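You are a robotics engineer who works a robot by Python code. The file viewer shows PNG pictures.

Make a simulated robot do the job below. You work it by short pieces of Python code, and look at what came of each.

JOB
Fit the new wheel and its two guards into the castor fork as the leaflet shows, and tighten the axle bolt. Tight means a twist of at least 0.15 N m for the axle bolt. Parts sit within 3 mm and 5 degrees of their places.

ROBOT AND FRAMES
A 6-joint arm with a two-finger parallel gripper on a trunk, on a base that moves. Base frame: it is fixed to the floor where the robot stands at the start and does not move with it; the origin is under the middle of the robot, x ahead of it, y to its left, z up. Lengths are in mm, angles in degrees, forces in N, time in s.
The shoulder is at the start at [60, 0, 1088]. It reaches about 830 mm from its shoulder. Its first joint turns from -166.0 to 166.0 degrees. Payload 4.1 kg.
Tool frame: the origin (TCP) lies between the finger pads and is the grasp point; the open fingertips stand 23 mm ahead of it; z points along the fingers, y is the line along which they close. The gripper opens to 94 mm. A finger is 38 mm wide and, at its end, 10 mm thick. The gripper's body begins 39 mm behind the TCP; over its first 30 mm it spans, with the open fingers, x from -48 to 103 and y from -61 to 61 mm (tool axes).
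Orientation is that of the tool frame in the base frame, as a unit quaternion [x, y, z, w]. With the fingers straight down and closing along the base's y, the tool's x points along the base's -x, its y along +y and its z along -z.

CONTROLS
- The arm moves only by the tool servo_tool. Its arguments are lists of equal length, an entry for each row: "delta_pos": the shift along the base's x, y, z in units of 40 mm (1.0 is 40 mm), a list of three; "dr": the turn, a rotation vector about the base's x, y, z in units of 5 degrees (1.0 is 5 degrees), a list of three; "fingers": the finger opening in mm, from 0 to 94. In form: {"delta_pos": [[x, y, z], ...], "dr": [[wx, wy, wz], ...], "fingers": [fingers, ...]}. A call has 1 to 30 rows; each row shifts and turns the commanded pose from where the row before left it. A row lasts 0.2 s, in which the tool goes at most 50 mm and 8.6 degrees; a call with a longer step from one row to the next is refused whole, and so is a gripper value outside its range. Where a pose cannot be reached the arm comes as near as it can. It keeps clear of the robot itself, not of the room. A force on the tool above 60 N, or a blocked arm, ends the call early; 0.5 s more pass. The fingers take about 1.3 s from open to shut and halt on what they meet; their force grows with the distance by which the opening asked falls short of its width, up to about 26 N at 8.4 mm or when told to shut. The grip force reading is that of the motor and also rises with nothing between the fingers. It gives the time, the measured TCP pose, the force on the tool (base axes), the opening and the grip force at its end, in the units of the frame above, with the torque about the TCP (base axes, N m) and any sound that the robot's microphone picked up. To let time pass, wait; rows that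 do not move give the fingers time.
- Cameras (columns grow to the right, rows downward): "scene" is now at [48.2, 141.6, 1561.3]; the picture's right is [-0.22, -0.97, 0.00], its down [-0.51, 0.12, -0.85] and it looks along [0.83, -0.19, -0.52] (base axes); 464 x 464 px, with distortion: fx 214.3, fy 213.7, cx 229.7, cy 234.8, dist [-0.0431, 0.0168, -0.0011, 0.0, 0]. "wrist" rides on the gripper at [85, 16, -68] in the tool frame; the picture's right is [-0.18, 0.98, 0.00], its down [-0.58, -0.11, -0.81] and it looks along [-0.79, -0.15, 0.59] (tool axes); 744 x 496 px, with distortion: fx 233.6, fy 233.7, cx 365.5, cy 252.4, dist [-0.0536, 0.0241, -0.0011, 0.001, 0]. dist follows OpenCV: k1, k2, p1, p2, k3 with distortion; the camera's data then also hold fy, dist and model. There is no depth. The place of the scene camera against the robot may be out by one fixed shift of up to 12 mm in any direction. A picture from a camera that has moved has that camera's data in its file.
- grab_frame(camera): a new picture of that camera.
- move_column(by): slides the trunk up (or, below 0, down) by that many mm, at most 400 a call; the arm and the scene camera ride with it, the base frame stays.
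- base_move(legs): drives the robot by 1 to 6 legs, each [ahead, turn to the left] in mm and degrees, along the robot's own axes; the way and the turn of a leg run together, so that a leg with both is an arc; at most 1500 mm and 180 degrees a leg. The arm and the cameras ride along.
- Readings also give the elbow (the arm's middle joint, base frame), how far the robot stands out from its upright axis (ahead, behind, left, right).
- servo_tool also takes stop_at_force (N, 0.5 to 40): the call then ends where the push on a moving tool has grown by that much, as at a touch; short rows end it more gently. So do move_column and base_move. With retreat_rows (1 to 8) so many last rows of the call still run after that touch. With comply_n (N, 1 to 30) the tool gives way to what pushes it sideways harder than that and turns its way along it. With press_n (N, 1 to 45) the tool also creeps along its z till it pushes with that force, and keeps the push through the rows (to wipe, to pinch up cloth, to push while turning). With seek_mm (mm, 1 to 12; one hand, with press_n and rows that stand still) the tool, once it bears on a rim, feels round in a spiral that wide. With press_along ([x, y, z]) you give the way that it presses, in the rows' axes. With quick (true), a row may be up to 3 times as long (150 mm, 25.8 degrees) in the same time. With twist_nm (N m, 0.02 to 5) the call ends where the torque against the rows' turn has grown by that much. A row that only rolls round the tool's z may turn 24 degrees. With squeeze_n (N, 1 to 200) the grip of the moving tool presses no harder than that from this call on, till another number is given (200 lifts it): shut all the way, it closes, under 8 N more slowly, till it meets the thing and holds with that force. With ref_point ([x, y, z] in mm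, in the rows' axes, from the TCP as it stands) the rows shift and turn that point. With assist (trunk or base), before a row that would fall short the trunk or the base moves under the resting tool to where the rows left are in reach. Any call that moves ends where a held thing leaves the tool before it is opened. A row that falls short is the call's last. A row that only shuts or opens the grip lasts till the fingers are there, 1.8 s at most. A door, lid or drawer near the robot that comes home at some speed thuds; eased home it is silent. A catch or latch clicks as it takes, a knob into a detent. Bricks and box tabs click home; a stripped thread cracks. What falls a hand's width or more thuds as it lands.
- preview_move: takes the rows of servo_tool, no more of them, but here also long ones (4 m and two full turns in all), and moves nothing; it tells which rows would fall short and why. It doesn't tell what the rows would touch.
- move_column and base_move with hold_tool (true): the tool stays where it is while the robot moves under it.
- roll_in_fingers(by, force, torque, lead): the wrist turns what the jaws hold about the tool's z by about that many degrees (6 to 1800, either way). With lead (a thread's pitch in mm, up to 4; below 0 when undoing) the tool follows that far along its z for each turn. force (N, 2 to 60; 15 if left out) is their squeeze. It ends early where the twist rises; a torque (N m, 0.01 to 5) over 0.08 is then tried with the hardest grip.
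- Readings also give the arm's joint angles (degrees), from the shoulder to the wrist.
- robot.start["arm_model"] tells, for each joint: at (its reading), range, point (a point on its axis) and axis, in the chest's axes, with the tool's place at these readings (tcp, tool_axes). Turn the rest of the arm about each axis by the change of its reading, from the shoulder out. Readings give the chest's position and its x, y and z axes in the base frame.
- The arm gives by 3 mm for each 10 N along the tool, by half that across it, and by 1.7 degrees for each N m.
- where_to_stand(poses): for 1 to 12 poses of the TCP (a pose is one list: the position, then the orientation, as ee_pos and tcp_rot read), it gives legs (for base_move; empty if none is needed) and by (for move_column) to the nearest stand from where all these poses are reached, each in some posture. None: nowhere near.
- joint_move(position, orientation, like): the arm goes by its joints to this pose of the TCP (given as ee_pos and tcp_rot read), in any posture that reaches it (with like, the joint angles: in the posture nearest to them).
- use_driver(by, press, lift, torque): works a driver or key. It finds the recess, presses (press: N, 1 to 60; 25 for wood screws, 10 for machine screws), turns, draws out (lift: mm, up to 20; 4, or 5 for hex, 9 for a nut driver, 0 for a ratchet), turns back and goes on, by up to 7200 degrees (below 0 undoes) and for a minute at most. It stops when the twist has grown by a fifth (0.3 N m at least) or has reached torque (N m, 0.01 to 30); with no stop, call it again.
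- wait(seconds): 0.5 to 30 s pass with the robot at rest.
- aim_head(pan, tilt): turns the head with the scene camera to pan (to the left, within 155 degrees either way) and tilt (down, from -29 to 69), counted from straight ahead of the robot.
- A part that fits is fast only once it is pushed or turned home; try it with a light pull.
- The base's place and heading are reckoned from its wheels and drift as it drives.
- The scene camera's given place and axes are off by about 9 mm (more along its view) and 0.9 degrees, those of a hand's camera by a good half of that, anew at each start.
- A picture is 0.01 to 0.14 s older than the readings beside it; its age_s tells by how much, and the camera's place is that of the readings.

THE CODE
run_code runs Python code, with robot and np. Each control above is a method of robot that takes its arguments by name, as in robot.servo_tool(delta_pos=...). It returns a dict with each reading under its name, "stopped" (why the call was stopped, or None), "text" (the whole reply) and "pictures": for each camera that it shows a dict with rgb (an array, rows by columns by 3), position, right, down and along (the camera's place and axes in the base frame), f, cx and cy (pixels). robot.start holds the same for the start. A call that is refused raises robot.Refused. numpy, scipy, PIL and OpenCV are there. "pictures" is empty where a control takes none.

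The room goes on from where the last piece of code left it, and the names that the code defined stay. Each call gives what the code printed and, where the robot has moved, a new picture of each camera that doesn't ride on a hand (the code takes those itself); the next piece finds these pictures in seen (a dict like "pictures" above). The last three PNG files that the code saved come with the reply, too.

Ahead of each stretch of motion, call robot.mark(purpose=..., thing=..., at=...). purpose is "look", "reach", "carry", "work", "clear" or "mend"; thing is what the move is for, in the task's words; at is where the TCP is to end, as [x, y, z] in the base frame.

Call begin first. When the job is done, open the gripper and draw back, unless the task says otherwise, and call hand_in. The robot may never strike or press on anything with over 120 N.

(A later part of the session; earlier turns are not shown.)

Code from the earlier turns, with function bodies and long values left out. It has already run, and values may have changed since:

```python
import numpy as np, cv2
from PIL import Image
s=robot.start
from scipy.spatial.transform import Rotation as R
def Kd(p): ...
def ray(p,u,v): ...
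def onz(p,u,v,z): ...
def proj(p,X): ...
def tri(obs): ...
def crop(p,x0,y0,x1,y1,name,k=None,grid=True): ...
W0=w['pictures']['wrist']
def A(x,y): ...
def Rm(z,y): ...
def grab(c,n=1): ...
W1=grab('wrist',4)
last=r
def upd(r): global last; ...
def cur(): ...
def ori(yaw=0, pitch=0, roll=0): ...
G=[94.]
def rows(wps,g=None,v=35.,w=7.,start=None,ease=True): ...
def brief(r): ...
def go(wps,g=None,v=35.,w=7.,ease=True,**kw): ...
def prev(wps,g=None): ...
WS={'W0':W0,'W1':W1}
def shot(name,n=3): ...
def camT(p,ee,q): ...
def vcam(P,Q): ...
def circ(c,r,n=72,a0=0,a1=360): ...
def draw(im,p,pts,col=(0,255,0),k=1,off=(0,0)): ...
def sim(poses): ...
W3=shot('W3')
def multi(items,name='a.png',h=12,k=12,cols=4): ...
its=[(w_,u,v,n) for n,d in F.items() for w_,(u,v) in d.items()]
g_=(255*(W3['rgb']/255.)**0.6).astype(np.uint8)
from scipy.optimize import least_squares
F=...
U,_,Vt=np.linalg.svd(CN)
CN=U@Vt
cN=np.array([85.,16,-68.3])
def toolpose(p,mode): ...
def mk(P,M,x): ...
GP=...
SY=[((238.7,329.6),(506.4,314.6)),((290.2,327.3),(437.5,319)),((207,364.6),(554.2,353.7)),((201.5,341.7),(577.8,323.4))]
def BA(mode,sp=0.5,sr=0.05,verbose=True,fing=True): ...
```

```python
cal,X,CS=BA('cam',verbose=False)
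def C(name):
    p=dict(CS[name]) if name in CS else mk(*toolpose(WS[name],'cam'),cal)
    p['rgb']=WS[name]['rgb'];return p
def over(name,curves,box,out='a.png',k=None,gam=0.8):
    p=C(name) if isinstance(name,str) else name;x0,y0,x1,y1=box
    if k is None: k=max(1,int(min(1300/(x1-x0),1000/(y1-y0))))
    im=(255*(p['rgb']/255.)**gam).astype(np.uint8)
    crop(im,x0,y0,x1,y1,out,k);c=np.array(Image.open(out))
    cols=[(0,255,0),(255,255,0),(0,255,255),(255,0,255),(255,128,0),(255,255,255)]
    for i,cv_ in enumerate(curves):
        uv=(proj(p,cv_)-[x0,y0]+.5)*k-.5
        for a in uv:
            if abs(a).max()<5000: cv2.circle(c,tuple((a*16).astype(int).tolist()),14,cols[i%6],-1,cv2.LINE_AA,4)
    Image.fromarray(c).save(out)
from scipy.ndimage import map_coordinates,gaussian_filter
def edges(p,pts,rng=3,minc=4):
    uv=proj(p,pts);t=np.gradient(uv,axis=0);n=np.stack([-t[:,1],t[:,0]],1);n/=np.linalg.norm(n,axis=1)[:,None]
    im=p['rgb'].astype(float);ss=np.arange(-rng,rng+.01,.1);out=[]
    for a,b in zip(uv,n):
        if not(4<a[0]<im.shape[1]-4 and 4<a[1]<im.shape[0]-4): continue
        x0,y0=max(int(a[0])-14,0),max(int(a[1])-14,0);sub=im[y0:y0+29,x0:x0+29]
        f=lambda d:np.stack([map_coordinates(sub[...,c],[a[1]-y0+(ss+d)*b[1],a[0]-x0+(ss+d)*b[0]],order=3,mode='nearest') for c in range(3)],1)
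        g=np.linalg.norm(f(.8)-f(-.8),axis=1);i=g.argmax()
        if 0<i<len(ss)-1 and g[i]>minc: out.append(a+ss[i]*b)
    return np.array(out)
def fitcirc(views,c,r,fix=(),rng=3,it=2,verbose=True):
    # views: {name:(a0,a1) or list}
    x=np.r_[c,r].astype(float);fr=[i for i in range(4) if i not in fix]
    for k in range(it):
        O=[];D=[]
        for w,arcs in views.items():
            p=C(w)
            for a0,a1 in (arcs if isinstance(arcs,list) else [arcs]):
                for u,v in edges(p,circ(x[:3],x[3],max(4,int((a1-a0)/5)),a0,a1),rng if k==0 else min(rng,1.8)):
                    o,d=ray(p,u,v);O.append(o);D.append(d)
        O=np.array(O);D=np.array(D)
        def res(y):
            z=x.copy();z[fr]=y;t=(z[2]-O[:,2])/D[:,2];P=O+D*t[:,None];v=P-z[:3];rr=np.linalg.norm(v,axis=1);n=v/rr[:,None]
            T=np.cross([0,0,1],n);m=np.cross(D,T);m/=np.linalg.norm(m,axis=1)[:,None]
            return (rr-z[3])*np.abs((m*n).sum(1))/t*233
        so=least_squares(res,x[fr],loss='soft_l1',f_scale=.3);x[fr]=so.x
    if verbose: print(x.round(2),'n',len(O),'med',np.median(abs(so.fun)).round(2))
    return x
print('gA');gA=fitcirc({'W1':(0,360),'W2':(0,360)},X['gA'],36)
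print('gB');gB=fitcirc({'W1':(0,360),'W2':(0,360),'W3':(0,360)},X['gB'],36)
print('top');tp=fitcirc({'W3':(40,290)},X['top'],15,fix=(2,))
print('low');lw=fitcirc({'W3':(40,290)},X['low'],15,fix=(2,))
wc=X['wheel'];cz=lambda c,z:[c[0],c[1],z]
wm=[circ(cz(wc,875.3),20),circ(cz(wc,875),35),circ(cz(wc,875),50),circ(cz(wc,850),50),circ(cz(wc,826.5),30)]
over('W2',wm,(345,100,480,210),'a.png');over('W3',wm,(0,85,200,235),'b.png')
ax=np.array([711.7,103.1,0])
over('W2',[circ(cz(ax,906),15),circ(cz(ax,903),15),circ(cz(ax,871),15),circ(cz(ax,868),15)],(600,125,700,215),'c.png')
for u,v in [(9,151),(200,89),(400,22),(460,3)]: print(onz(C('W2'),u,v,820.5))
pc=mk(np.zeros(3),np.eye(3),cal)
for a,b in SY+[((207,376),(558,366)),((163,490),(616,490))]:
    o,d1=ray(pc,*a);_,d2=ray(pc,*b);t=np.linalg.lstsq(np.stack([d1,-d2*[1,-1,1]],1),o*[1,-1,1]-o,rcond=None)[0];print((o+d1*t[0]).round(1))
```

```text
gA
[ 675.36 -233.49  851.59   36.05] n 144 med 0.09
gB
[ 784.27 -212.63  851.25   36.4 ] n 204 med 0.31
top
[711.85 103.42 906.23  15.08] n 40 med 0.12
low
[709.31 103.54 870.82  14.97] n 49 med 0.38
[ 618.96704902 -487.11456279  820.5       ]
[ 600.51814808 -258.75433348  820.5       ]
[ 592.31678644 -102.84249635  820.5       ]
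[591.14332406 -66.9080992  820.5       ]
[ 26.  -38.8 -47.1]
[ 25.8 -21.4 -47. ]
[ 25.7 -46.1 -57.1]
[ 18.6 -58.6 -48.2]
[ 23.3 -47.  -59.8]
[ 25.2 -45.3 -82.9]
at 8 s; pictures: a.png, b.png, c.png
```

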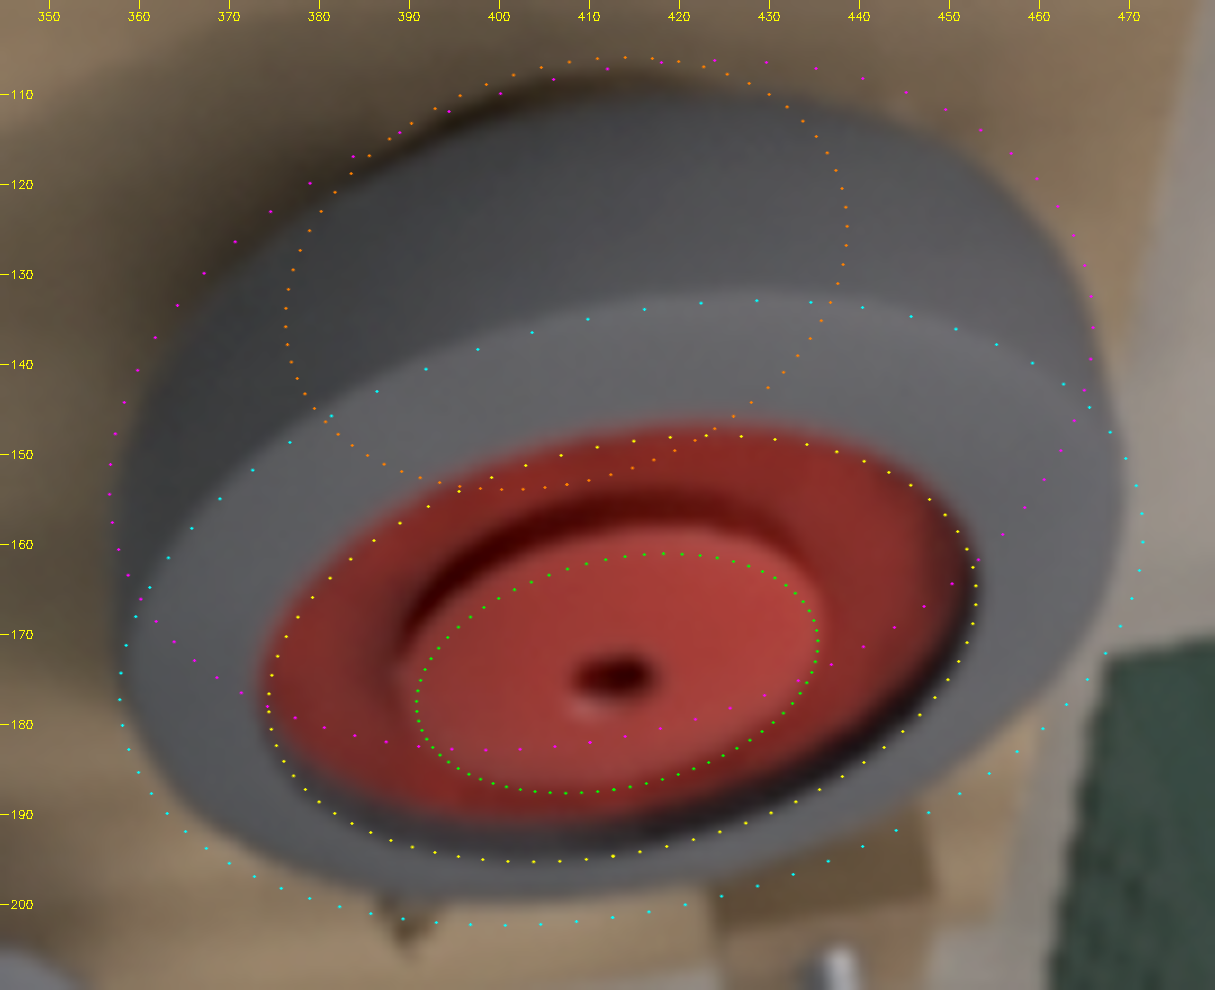

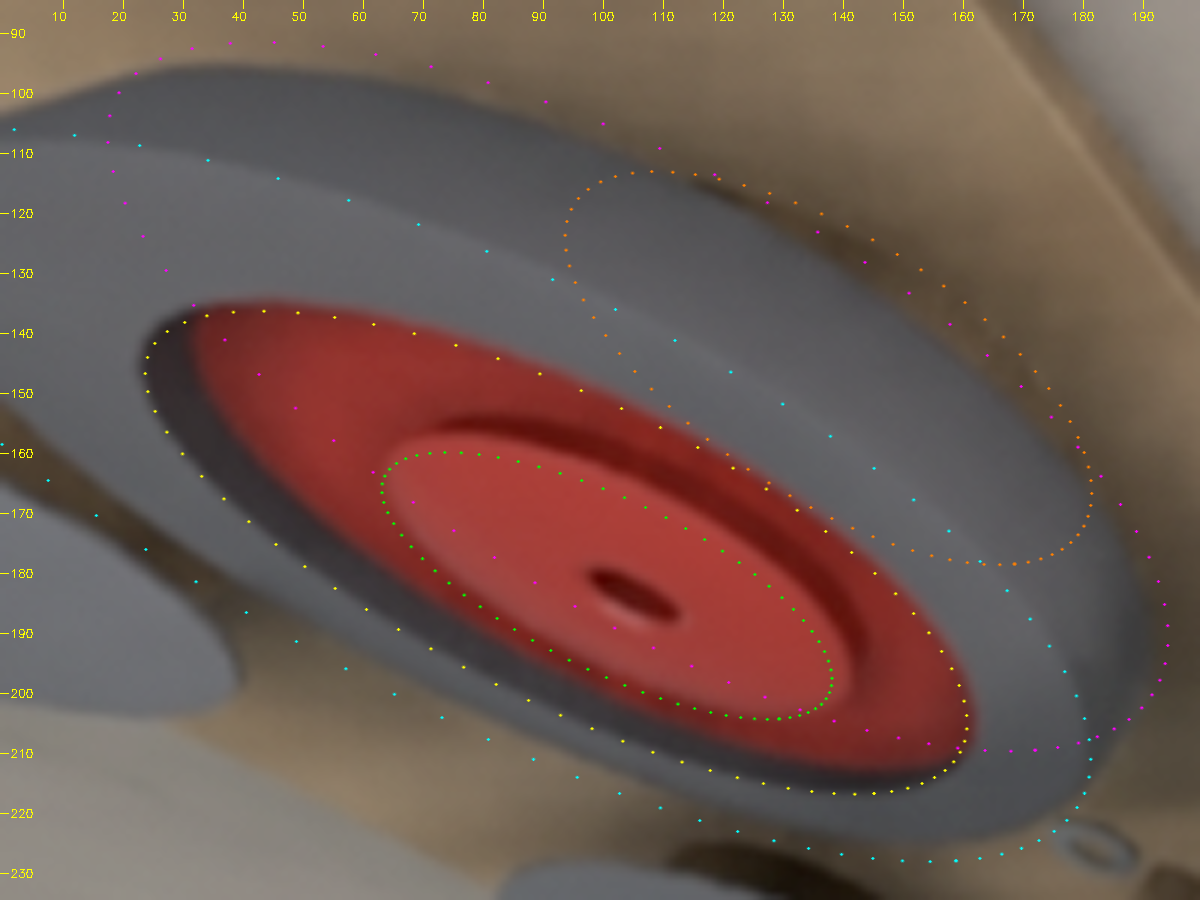

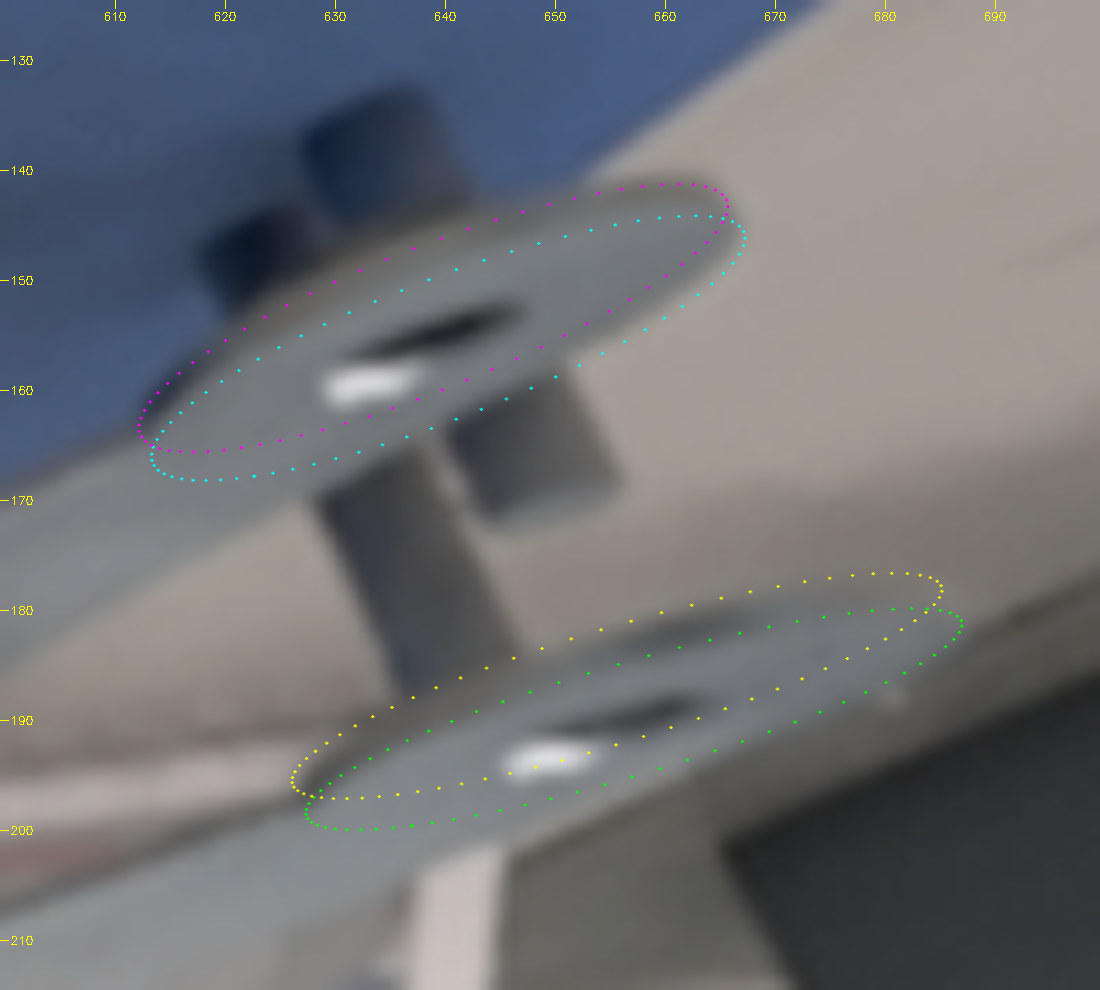

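```python
print('hub');hb=fitcirc({'W2':(90,270),'W3':(20,200)},[679.5,-100.8,875],21,rng=2)
print('tyre in');ti=fitcirc({'W2':(0,360),'W3':(0,360),'W1':(60,200)},[679.5,-100.8,874.8],35.3,rng=1.8)
for z in (874,875,876): fitcirc({'W2':(-70,70),'W3':(230,350)},[679.5,-100.8,z],48,rng=3,fix=(2,))
fitcirc({'W2':(90,270),'W3':(20,200)},ti[:3],21,rng=2,fix=(0,1))
fitcirc({'W2':(-70,70),'W3':(230,350)},ti[:3],48,rng=2,fix=(0,1,2))
fitcirc({'W2':(120,240),'W3':(70,170)},[ti[0],ti[1],850],48,rng=3,fix=(0,1,3))
am=s['arm_model'];JI=[0,1,3,4,5,6]
def fk(J,chest=None,allp=False):
    chest=np.array(last['chest position'] if chest is None else chest)
    M=np.eye(3);t=np.zeros(3);ps=[]
    for i in JI:
        a=np.array(am['axis'][i]);p_=np.array(am['point'][i]);ps.append(M@p_+t+chest)
        Ri=R.from_rotvec(a/np.linalg.norm(a)*np.radians(J[i]-am['at'][i])).as_matrix()
        t=t+M@(p_-Ri@p_);M=M@Ri
    P=M@np.array(am['tcp'])+t+chest;Q=M@np.array(am['tool_axes']).T
    return (P,Q,ps) if allp else (P,Q)
def ik(P,Q,J0,chest=None):
    J=np.array(J0,float)
    def res(x):
        J[JI]=x;p,m=fk(J,chest);return np.r_[p-P,200*R.from_matrix(m@Q.as_matrix().T).as_rotvec()]
    so=least_squares(res,J[JI].copy());J[JI]=so.x;return J.round(1),round(float(np.linalg.norm(so.fun)),1)
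print(fk(last['joint angles'])[0],last['ee_pos'],toolpose(W3,'cam')[0],last['chest position'],last['chest axes'])
for ch in ([218,-1,1088],[218,-1,1160],[218,-1,950],[100,-1,1088],[100,-1,950]):
  for P,yaw in(([590,-105,863],3.6),([622,-103,863],3.6),([590,125,886],0),([656,114,886],0)):
    J,e=ik(P,ori(yaw,90,0),[0,40,0,130,0,-80,0],ch);print(ch,P,J,e,fk(J,ch,True)[2][2].round())
```

```text
hub
[ 680.34 -101.11  872.94   21.03] n 72 med 0.05
tyre in
[ 680.28 -101.04  874.25   35.69] n 172 med 0.08
[ 680.03 -100.62  874.     47.17] n 49 med 0.16
[ 679.74 -100.45  875.     45.83] n 47 med 0.19
[ 675.87 -101.24  876.     47.47] n 38 med 0.17
[ 680.28 -101.04  872.98   21.02] n 72 med 0.06
[ 680.28 -101.04  874.25   46.6 ] n 48 med 0.22
[ 680.28 -101.04  850.71   48.  ] n 41 med 0.21
[679.60461641 105.57907067 947.81180697] [679.4, 106.1, 946.9] [680.90303597 106.17863725 948.09218898] [218.5, -1.3, 1088.4] [[1.0, 0.0016, 0.0], [-0.0016, 1.0, 0.0], [0.0, 0.0, 1.0]]
[218, -1, 1088] [590, -105, 863] [  40.4   66.7    0.   140.8  -47.4 -109.4  -19.9] 0.0 [ 507. -196. 1178.]
[218, -1, 1088] [622, -103, 863] [  34.1   64.9    0.   137.7  -39.9 -107.7  -14.3] 0.0 [ 525. -168. 1188.]
[218, -1, 1088] [590, 125, 886] [ -43.    61.     0.   143.4   45.7 -107.5   17.2] 0.0 [ 491.  197. 1208.]
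[218, -1, 1088] [656, 114, 886] [ -29.8   58.5    0.   136.8   30.7 -103.2    7.7] 0.0 [ 525.  141. 1220.]
[218, -1, 1160] [590, -105, 863] [  40.4   81.     0.   128.8  -48.1 -111.   -21.8] 0.0 [ 517. -205. 1173.]
[218, -1, 1160] [622, -103, 863] [  34.1   79.2    0.   126.1  -40.5 -109.8  -16.2] 0.0 [ 538. -177. 1183.]
[218, -1, 1160] [590, 125, 886] [ -43.    76.1    0.   132.1   46.6 -110.2   20.1] 0.0 [ 506.  212. 1200.]
[218, -1, 1160] [656, 114, 886] [ -29.8   73.2    0.   126.2   31.2 -106.8    9.9] 0.0 [ 546.  153. 1216.]
[218, -1, 950] [590, -105, 863] [ 40.4  30.2   0.  157.7 -44.3 -95.7  -5.6] 0.0 [ 421. -123. 1202.]
[218, -1, 950] [622, -103, 863] [ 34.1  30.3   0.  153.6 -37.7 -93.1  -2.4] 0.0 [ 434. -107. 1201.]
[218, -1, 950] [590, 125, 886] [-43.   22.9   0.  158.2  43.  -90.8   0.8] 0.0 [ 391.  105. 1224.]
[218, -1, 950] [656, 114, 886] [-29.8  24.9   0.  149.8  29.9 -85.4  -2.7] 0.0 [ 421.   81. 1218.]
[100, -1, 1088] [590, -105, 863] [ 24.5  62.2   0.  126.4 -28.3 -97.6  -4.1] 0.0 [ 427. -123. 1202.]
[100, -1, 1088] [622, -103, 863] [ 21.6  62.2   0.  121.6 -25.3 -93.4  -1.6] 0.0 [ 432. -109. 1202.]
[100, -1, 1088] [590, 125, 886] [-26.5  57.6   0.  128.6  26.6 -95.5   2.8] 0.0 [ 413.  125. 1225.]
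[100, -1, 1088] [656, 114, 886] [-19.8  58.5   0.  118.5  19.8 -87.1  -1. ] 0.0 [ 428.   96. 1220.]
[100, -1, 950] [590, -105, 863] [ 24.5  32.9   0.  139.9 -28.2 -83.6   3.4] 0.0 [ 342.  -84. 1193.]
[100, -1, 950] [622, -103, 863] [ 21.6  34.6   0.  134.4 -25.7 -80.    4.7] 0.0 [ 353.  -77. 1186.]
[100, -1, 950] [590, 125, 886] [-26.5  28.1   0.  140.2  27.  -79.5  -5.3] 0.0 [ 320.   79. 1208.]
[100, -1, 950] [656, 114, 886] [-19.8  32.5   0.  129.1  20.8 -72.7  -6.5] 0.0 [ 347.   66. 1194.]
at 8 s; pictures: none, as the robot has not moved
```

```python
YAW=-11.3; U=np.array([np.cos(np.radians(YAW)),np.sin(np.radians(YAW)),0]); V=np.array([-U[1],U[0],0]); Z=np.array([0,0,1.])
for u,v in[(488,171),(502,196),(513,200),(545,254),(566,281),(578,323)]:
    o,d=ray(pc,u,v);print((o+d*(18.3-o[0])/d[0]).round(1))
pA=gA[:3]-8*U; pA[2]=869.5
robot.mark(purpose='reach',thing='first guard',at=pA.round(1).tolist())
r=go([([668,-195,930],ori(YAW)),(pA+[0,0,22],None)])
W4=shot('W4'); print(toolpose(W4,'cam')[0],fk(last['joint angles'])[0])
g=fitcirc({'W4':(0,360)},gA[:3],36,fix=(3,))
```

```text
[18.3 55.6 21.4]
[18.3 56.   4.4]
[18.3 59.2  1.3]
[ 18.3  60.  -25.1]
[ 18.3  61.7 -35.4]
[ 18.3  58.9 -48.1]
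t 10.6 pos [668.5, -231.9, 892.7] q [0.098, 0.995, 0.003, 0.0] F [-0.2, 0.3, -0.5] M [0.03, 0.01, 0.0] g 94.2 0.1 J [30.9, 37.6, 0.0, 104.6, 0.2, 37.9, -19.8] stop None {"joints allow a turn about the tool's z of": [190.0, -150.0]}
[ 667.62775576 -232.56384579  892.98655215] [ 668.21039874 -233.95749152  892.78734827]
[ 674.27 -233.83  850.98   36.  ] n 72 med 0.11
at 11 s; pictures: scene, w.png
```

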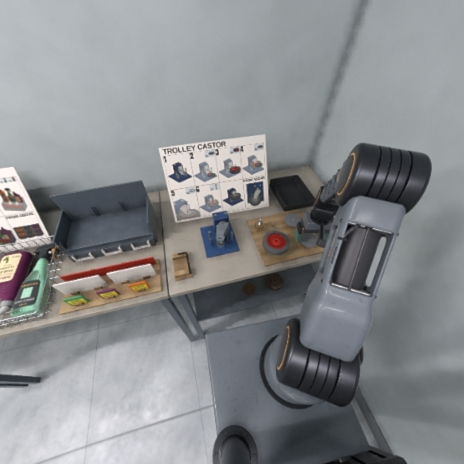

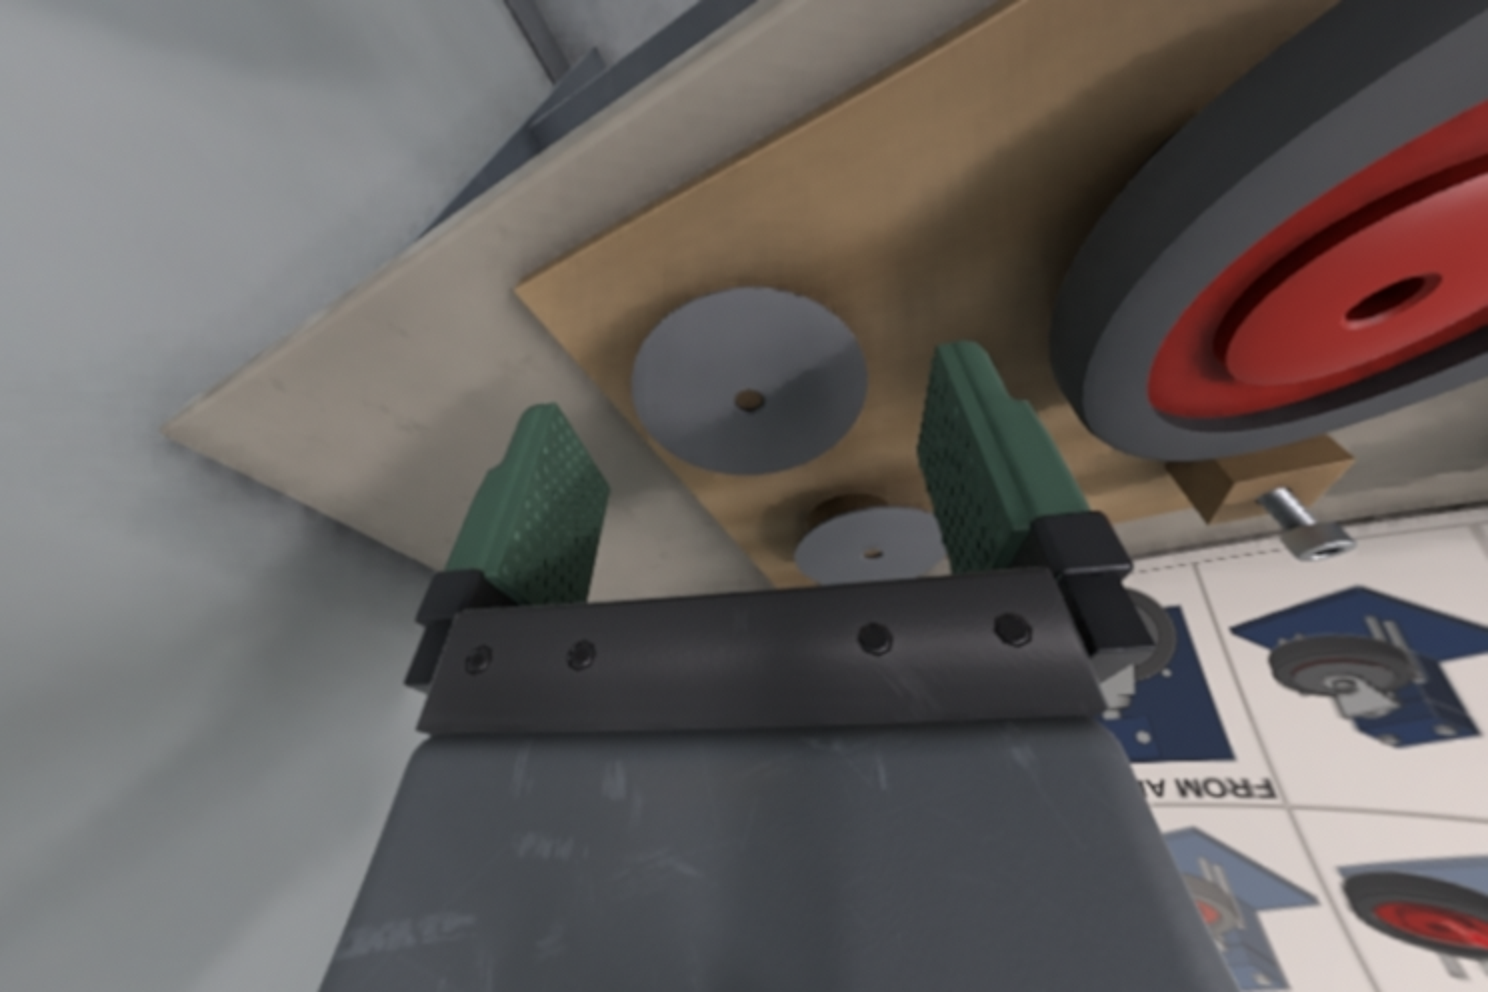

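```python
print(proj(C('W4'),g[:3]))
def rel(d,q=None,**kw):
    P,Q=cur(); ds=np.atleast_2d(np.array(d,float))
    return go([(P+x,None if q is None else q) for x in ds],**kw)
def grip(g,n=1,**kw):
    G[0]=g;r=upd(robot.servo_tool(delta_pos=[[0,0,0]]*n,dr=[[0,0,0]]*n,fingers=[g]*n,**kw));brief(r);return r
def TP(name): return toolpose(WS[name],'cam')
def intool(name,Xw):
    P,M=TP(name);return (M.T@(np.array(Xw[:3])-P)).round(2)
tgt=g[:3]-8*U;tgt[2]=g[2]+18
r=rel(tgt-TP('W4')[0],g=82,v=10)
r=grip(0)
W5=shot('W5');print(TP('W5')[0])
g5=fitcirc({'W5':[(130,220),(-60,35)]},g[:3],36,fix=(3,));print(intool('W5',g5))
over('W5',[circ(g5[:3],36),circ(g5[:3],4.3,12)],(270,150,490,300))
```

```text
[[374.00467708 199.56536519]]
t 12.0 pos [667.3, -232.7, 868.8] q [0.098, 0.995, 0.003, 0.0] F [0.5, -0.7, 0.6] M [0.01, -0.04, -0.01] g 81.9 0.1 J [30.9, 40.7, 0.0, 104.5, 0.2, 35.0, -19.8] stop None {"joints allow a turn about the tool's z of": [190.0, -150.0]}
t 13.4 pos [667.3, -232.7, 868.8] q [0.098, 0.995, 0.003, 0.0] F [0.1, 0.1, 1.0] M [0.02, 0.0, 0.03] g 68.8 26.0 J [30.9, 40.7, 0.0, 104.5, 0.2, 34.9, -19.8] stop None {'mean force': [0.16, 0.23, 0.01], "joints allow a turn about the tool's z of": [190.0, -150.0]}
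[ 666.76867106 -231.71984102  870.11402944]
[ 673.85 -232.97  852.29   36.  ] n 37 med 0.15
[-7.21  0.07 17.81]
at 13 s; pictures: scene, w.png, a.png
```

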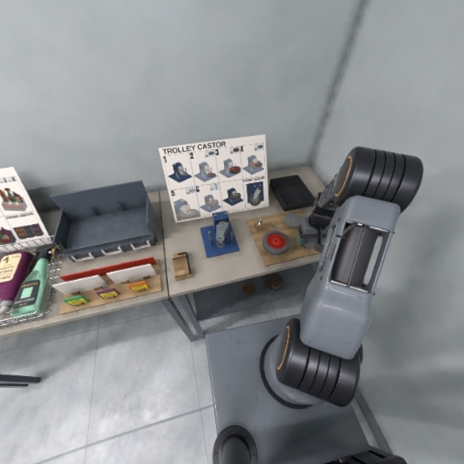

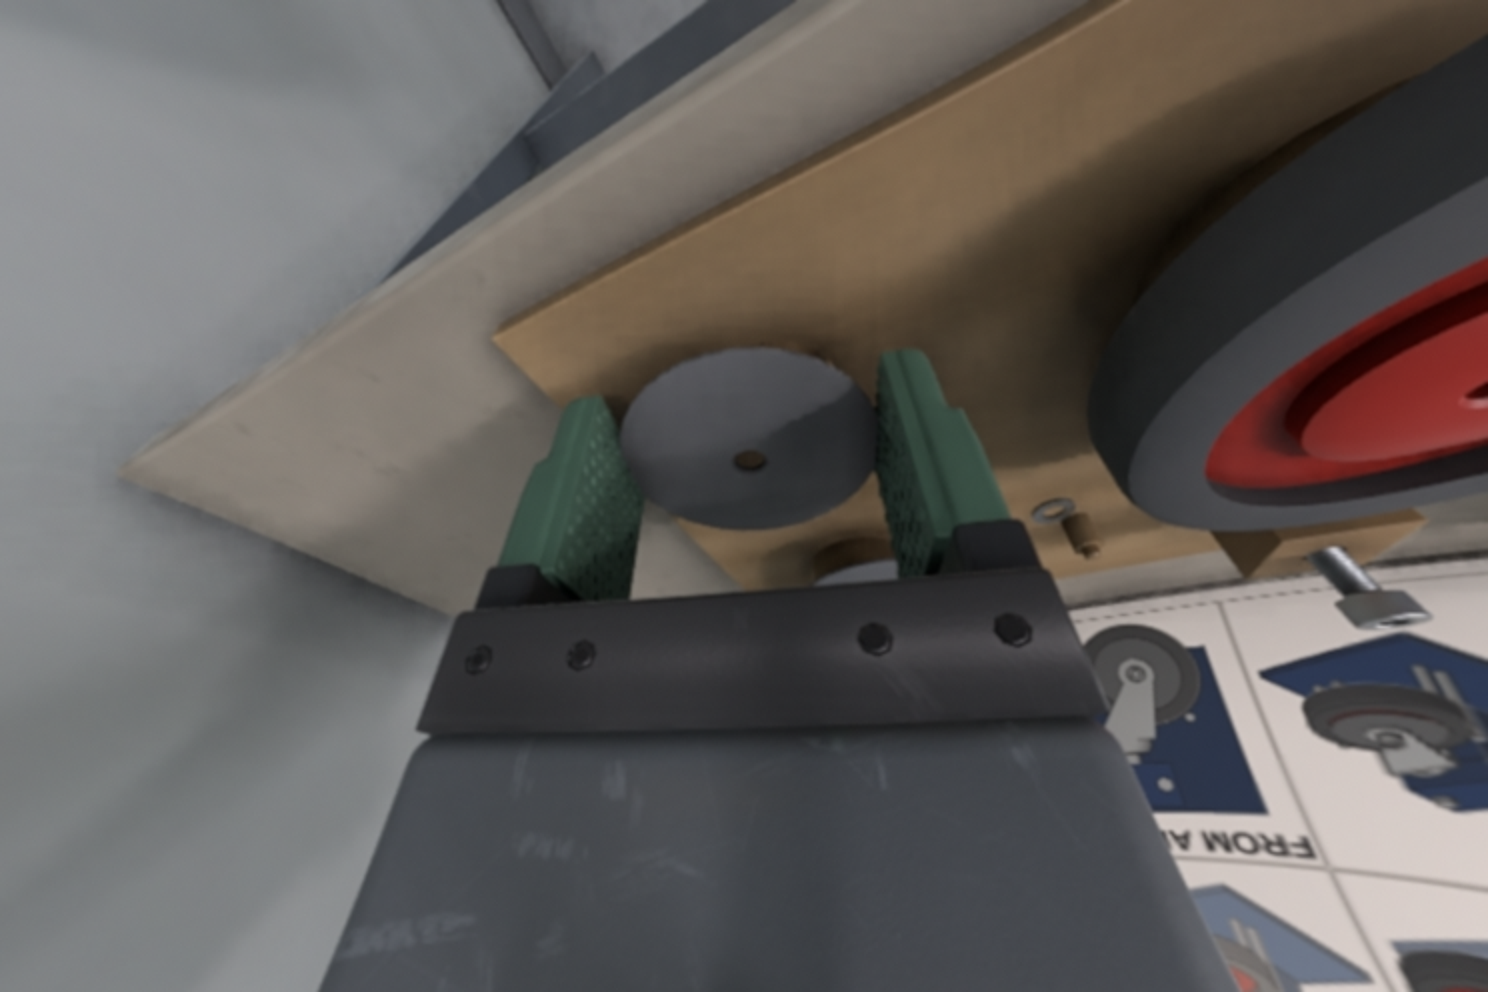

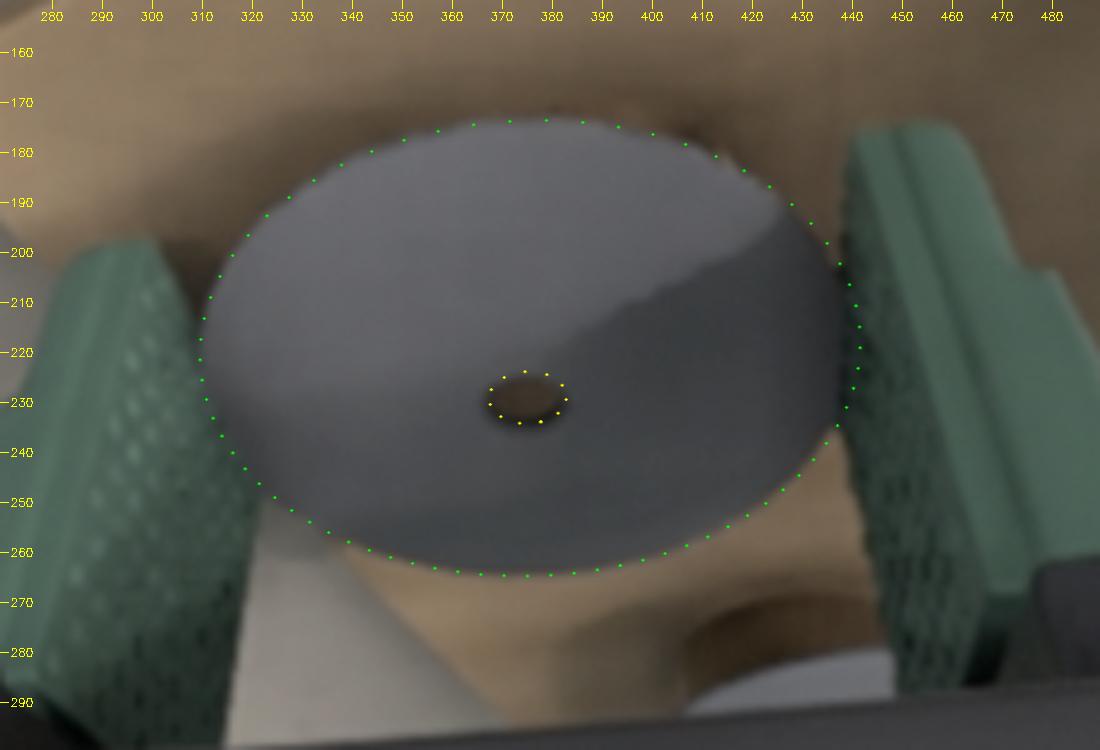

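```python
AX=np.array([711.7,103.3,0])
robot.mark(purpose='carry',thing='first guard',at=(AX-7.2*U+Z*889.5).round(1).tolist())
r=go([([666,-228,900],ori(YAW)),([662,-195,922],None),([648,10,922],None),(AX-68*U+Z*902,None)])
W6=shot('W6');P,M=TP('W6');print(P)
g6=fitcirc({'W6':[(130,220),(-60,35)]},P+M@[-7.2,0,17.8],36,fix=(3,));print(intool('W6',g6))
over('W6',[circ(g6[:3],36),circ(cz(AX,906),15),circ(cz(AX,871),15)],(270,150,490,310))
```

```text
t 16.7 pos [643.6, 116.1, 901.5] q [0.099, 0.995, 0.0, 0.001] F [-0.6, 0.1, 0.1] M [0.01, 0.03, -0.02] g 68.8 26.2 J [-17.8, 28.0, 0.0, 120.7, -0.1, 31.3, 29.3] stop None {"joints allow a turn about the tool's z of": [140.0, -200.0]}
[642.43642441 117.91697389 902.08154099]
[648.77 116.61 885.06  36.  ] n 33 med 0.19
[-6.42 -0.08 17.03]
at 17 s; pictures: scene, w.png, a.png
```

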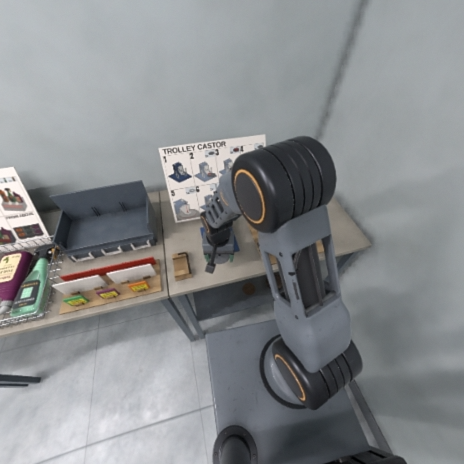

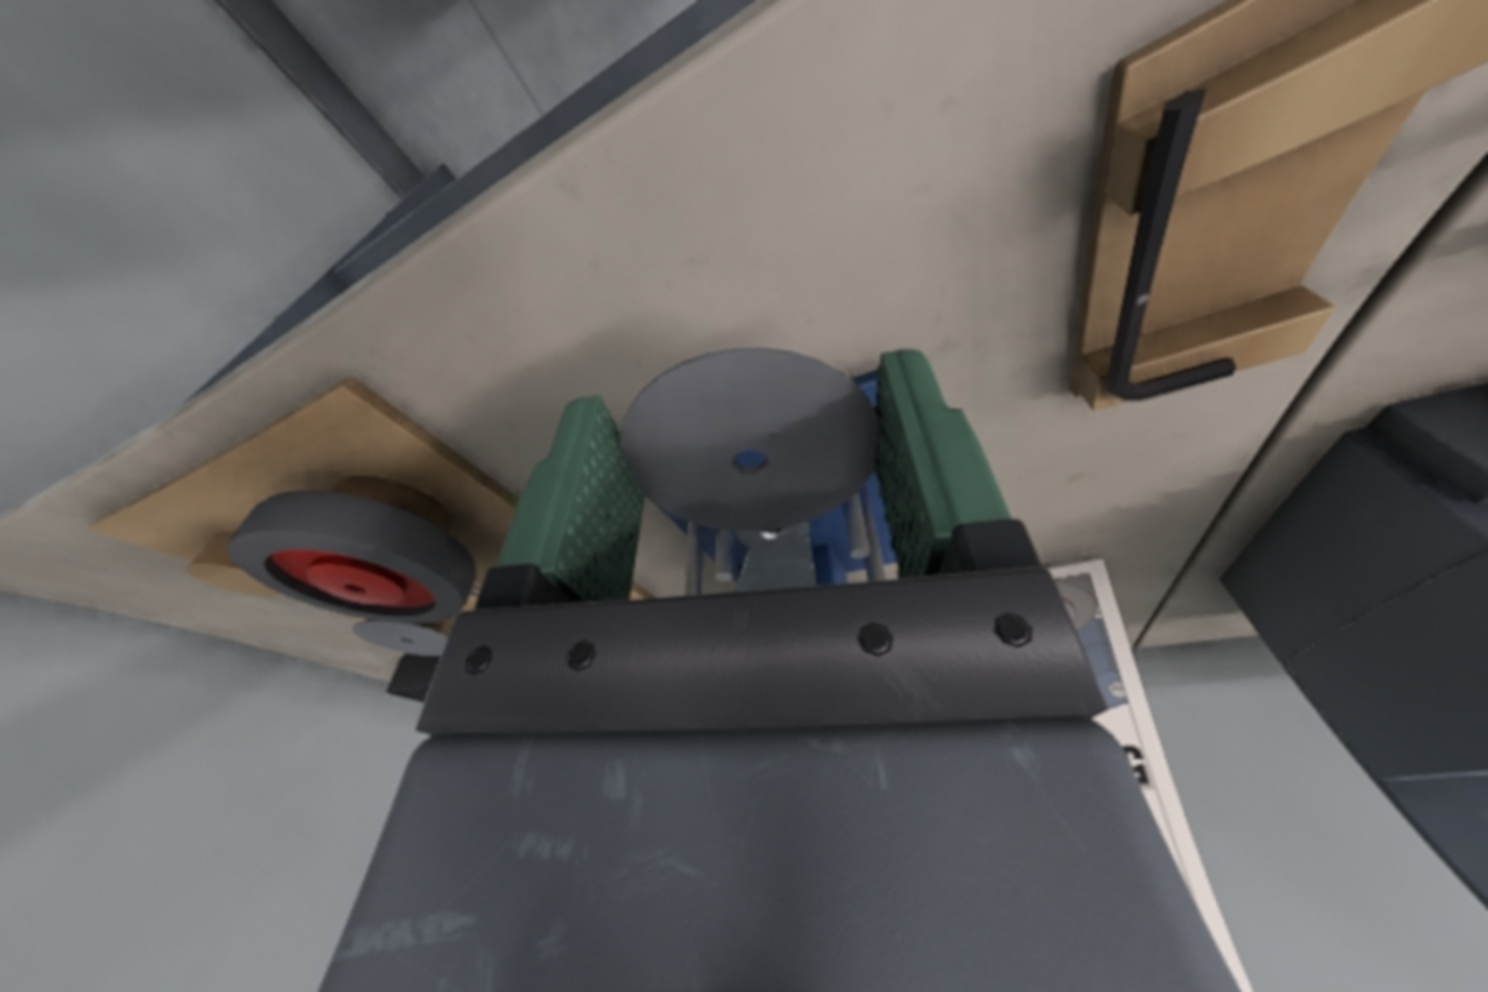

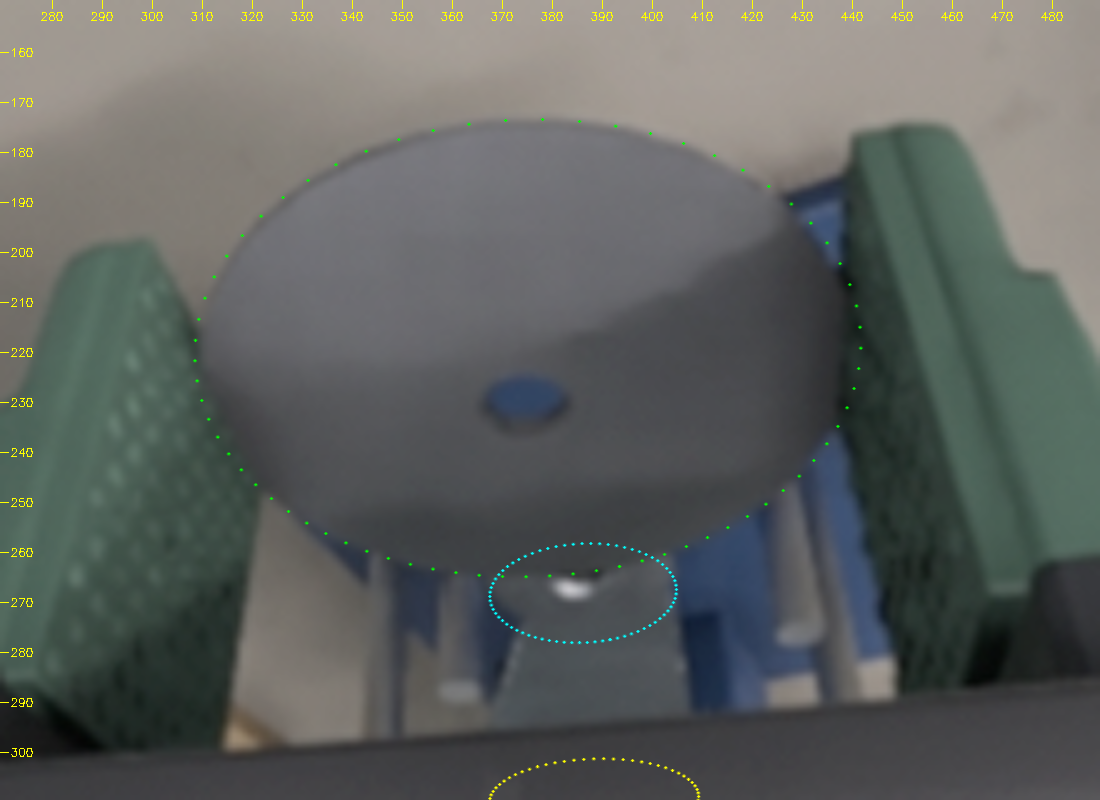

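```python
def toolpose(p,mode):
    B=np.stack([p['right'],p['down'],p['along']],1);U_,_,Vt=np.linalg.svd(B);M=U_@Vt@CN.T
    return (np.array(p['position'])-M@cN+p['ee'])/2,M
its=[]
for w_,ns in {'W4':['mFR','wheel','gB','bolt'],'W5':['mFR','bolt'],'W6':['mFR','mFL','wheel','gB','postSL']}.items():
    for n in ns: its.append((w_,*proj(C(w_),X[n])[0].round(1),n))
its+=[('W6',361.7,287.8,'postSR'),('W3',338.8,219.2,'postSR'),('W3',551.7,108.7,'keymark'),('W6',571,149.5,'keymark'),('W4',374.5,200,'gA')]
multi(its)
```

```text
at 17 s; pictures: a.png
```

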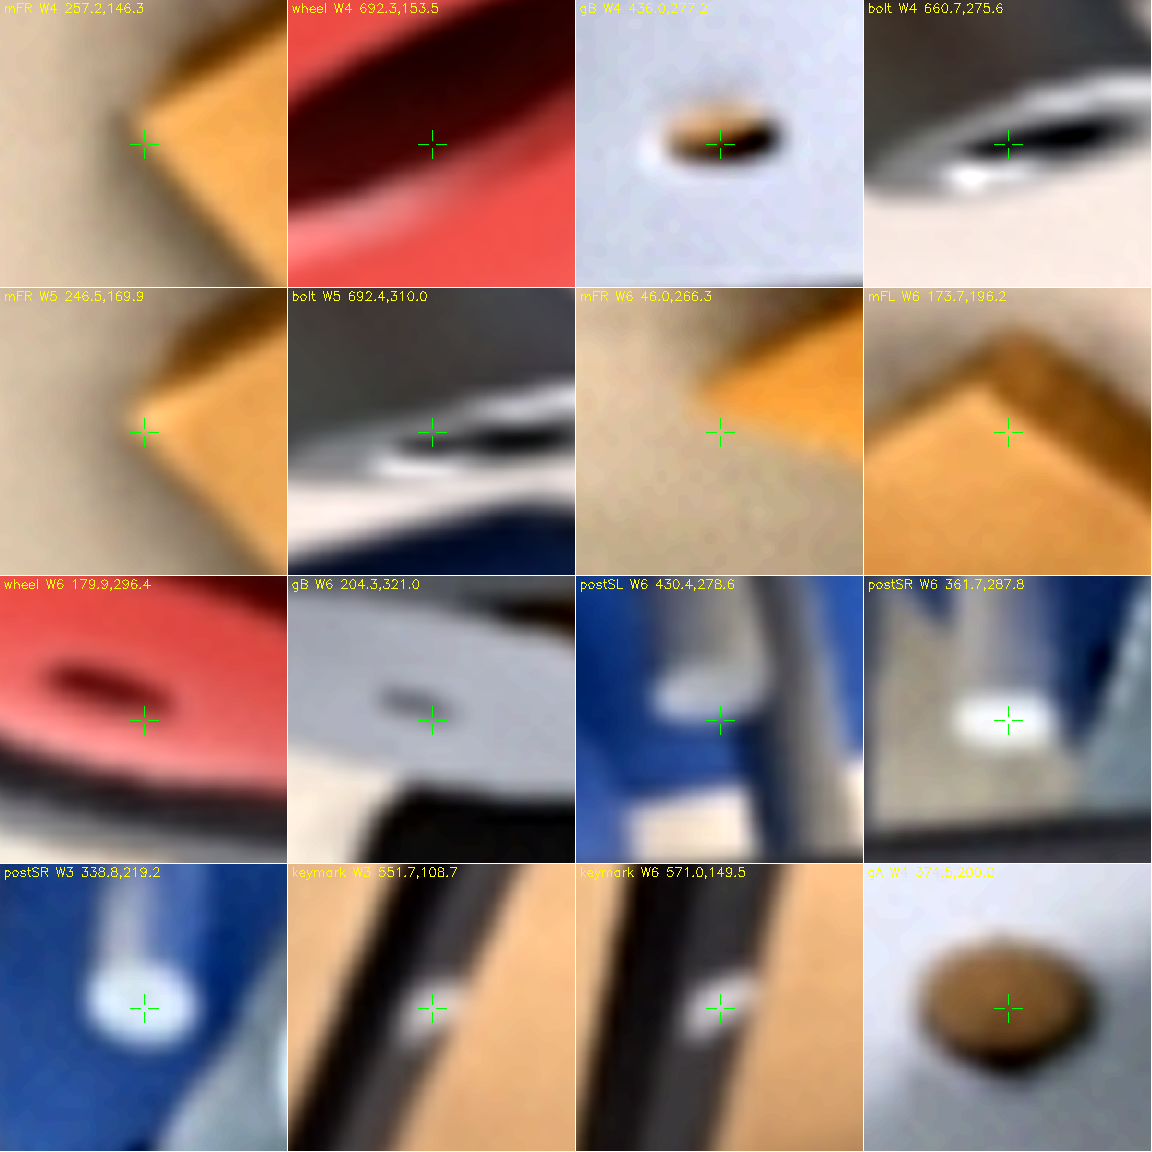

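```python
F['mFR'].update(W4=(255.5,144.7),W5=(244.5,168.7),W6=(43.3,263.4));F['mFL'].update(W6=(171.3,192.6))
F['gB'].update(W4=(436.1,276.5),W6=(203,319.7));F['bolt'].update(W4=(662.6,275.9),W5=(697.5,310.9))
F['wheel'].update(W6=(176.8,294.3),W4=(692.5,150.6));F['postSL'].update(W6=(429.5,276.5));F['gA'].update(W4=(374.4,200.1))
F['postSR']={'W6':(361.5,287.8),'W3':(338.6,218.9)};F['keymark']={'W3':(551.7,108.9),'W6':(571,149.4)}
cal,X,CS=BA('avg',sp=0.45,sr=0.08)
pc=mk(np.zeros(3),np.eye(3),cal)
for n in('postSL','postSR','postTL','postTR'):
    d=X[n]-X['top'];print(n,np.hypot(*d[:2]).round(2),np.degrees(np.arctan2(d[1],d[0])).round(1))
def TP(name):
    p=C(name);B=np.stack([p['right'],p['down'],p['along']],1);M=B@(R.from_rotvec(np.radians(cal[3:6])).as_matrix()@CN).T
    return p['position']-M@(cN+cal[:3]),M
for k in WS:
    P,M=TP(k);p=WS[k];print(k,P.round(1),'ee',(p['ee']-P).round(1),'cam',(p['position']-M@cN-P).round(1),np.degrees((R.from_quat(p['q'])*R.from_matrix(M).inv()).as_rotvec()).round(2))
```

```text
avg cost [26.4, 8.6, 8.6, 21.5] cal [  4.19  -1.93  -1.85   0.49   0.16   0.26  18.06  22.74 -28.13] sd [0.34 0.2  0.53 0.06 0.11 0.07]
  W0 [-0.94 -0.62  0.3  -0.   -0.01  0.11]
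  W1 [ 0.15  0.18  0.01  0.   -0.02  0.02]
  W2 [-1.01 -0.02 -0.4   0.02  0.05 -0.01]
  W3 [-0.46 -0.09  0.55 -0.02 -0.   -0.07]
  W4 [ 0.16  0.14 -0.01 -0.01  0.02  0.03]
  W5 [ 0.25 -0.06 -0.54 -0.01  0.01 -0.05]
  W6 [ 0.92 -0.14  0.33 -0.12 -0.    0.1 ]
{'wheel': [678.6, -101.1, 875.4], 'top': [710.9, 103.2, 906.0], 'low': [709.8, 102.6, 870.6], 'pFR': [695.9, 33.4, 827.1], 'pFL': [687.8, 160.8, 827.5], 'mFL': [610.5, -43.8, 826.8], 'mFR': [626.6, -292.7, 826.4], 'gA': [674.4, -233.2, 852.2], 'gB': [781.4, -211.6, 852.4], 'postTR': [736.4, 55.7, 893.8], 'postSL': [736.7, 133.1, 872.3], 'postTL': [752.6, 136.8, 893.2], 'bolt': [781.0, -67.4, 883.4], 'postSR': [736.4, 71.3, 871.5], 'keymark': [670.6, 231.4, 843.5]}
postSL 39.53 49.2
postSR 40.88 -51.4
postTL 53.55 38.8
postTR 53.99 -61.7
W0 [ 276.5 -301.5 1097.3] ee [ 1.7  0.7 -0.4] cam [ 0.2  0.6 -0.2] [-0.02  0.04 -0.11]
W1 [ 496.9 -301.5 1097.1] ee [-0.3 -0.3 -0.4] cam [ 0.  -0.   0.4] [-0.08  0.04  0.02]
W2 [ 599.  -130.5  965.1] ee [ 1.5 -0.2  0. ] cam [0.5 0.2 0.7] [ 0.02 -0.04  0.07]
W3 [679.7 106.  948. ] ee [-0.3  0.1 -1.1] cam [1.2 0.  0.1] [ 0.07 -0.05 -0.02]
W4 [ 668.2 -232.1  892.8] ee [ 0.3  0.2 -0.1] cam [-0.6 -0.4  0.1] [ 0.06 -0.09 -0.08]
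W5 [ 667.3 -232.3  868.9] ee [ 0.  -0.4 -0.1] cam [-0.6  0.5  1.2] [ 0.09 -0.08 -0.06]
W6 [643.9 116.9 902.1] ee [-0.3 -0.8 -0.6] cam [-1.4  1.   0. ] [ 0.    0.06 -0.19]
at 17 s; pictures: none, as the robot has not moved
```

```python
AX=np.array([710.4,102.8,0])
tgt=AX-6.7*U+[-3,0,892]
d=tgt-TP('W6')[0]
r=rel([d*[.6,.6,.8],d],v=14)
W7=shot('W7');P,M=TP('W7');print(P)
t7=fitcirc({'W7':[(80,270)]},cz(AX,906),15,fix=(2,));
over('W7',[circ(P+M@[-6.7,0,17.3],36),circ(cz(AX,906),15),circ(X['postSL'],4,16),circ(X['postSR'],4,16),circ(X['postTL'],4,16),circ(X['postTR'],4,16)],(270,150,490,310))
```

```text
t 18.5 pos [701.4, 105.3, 891.9] q [0.097, 0.995, 0.0, 0.001] F [0.3, -0.1, -0.4] M [-0.02, 0.04, -0.02] g 68.8 25.7 J [-14.0, 35.4, 0.0, 109.0, -0.1, 35.5, 25.4] stop None {"joints allow a turn about the tool's z of": [140.0, -190.0]}
[700.69590311 104.81174137 892.01290849]
[709.58 103.47 906.    15.02] n 37 med 0.34
at 18 s; pictures: scene, w.png, a.png
```

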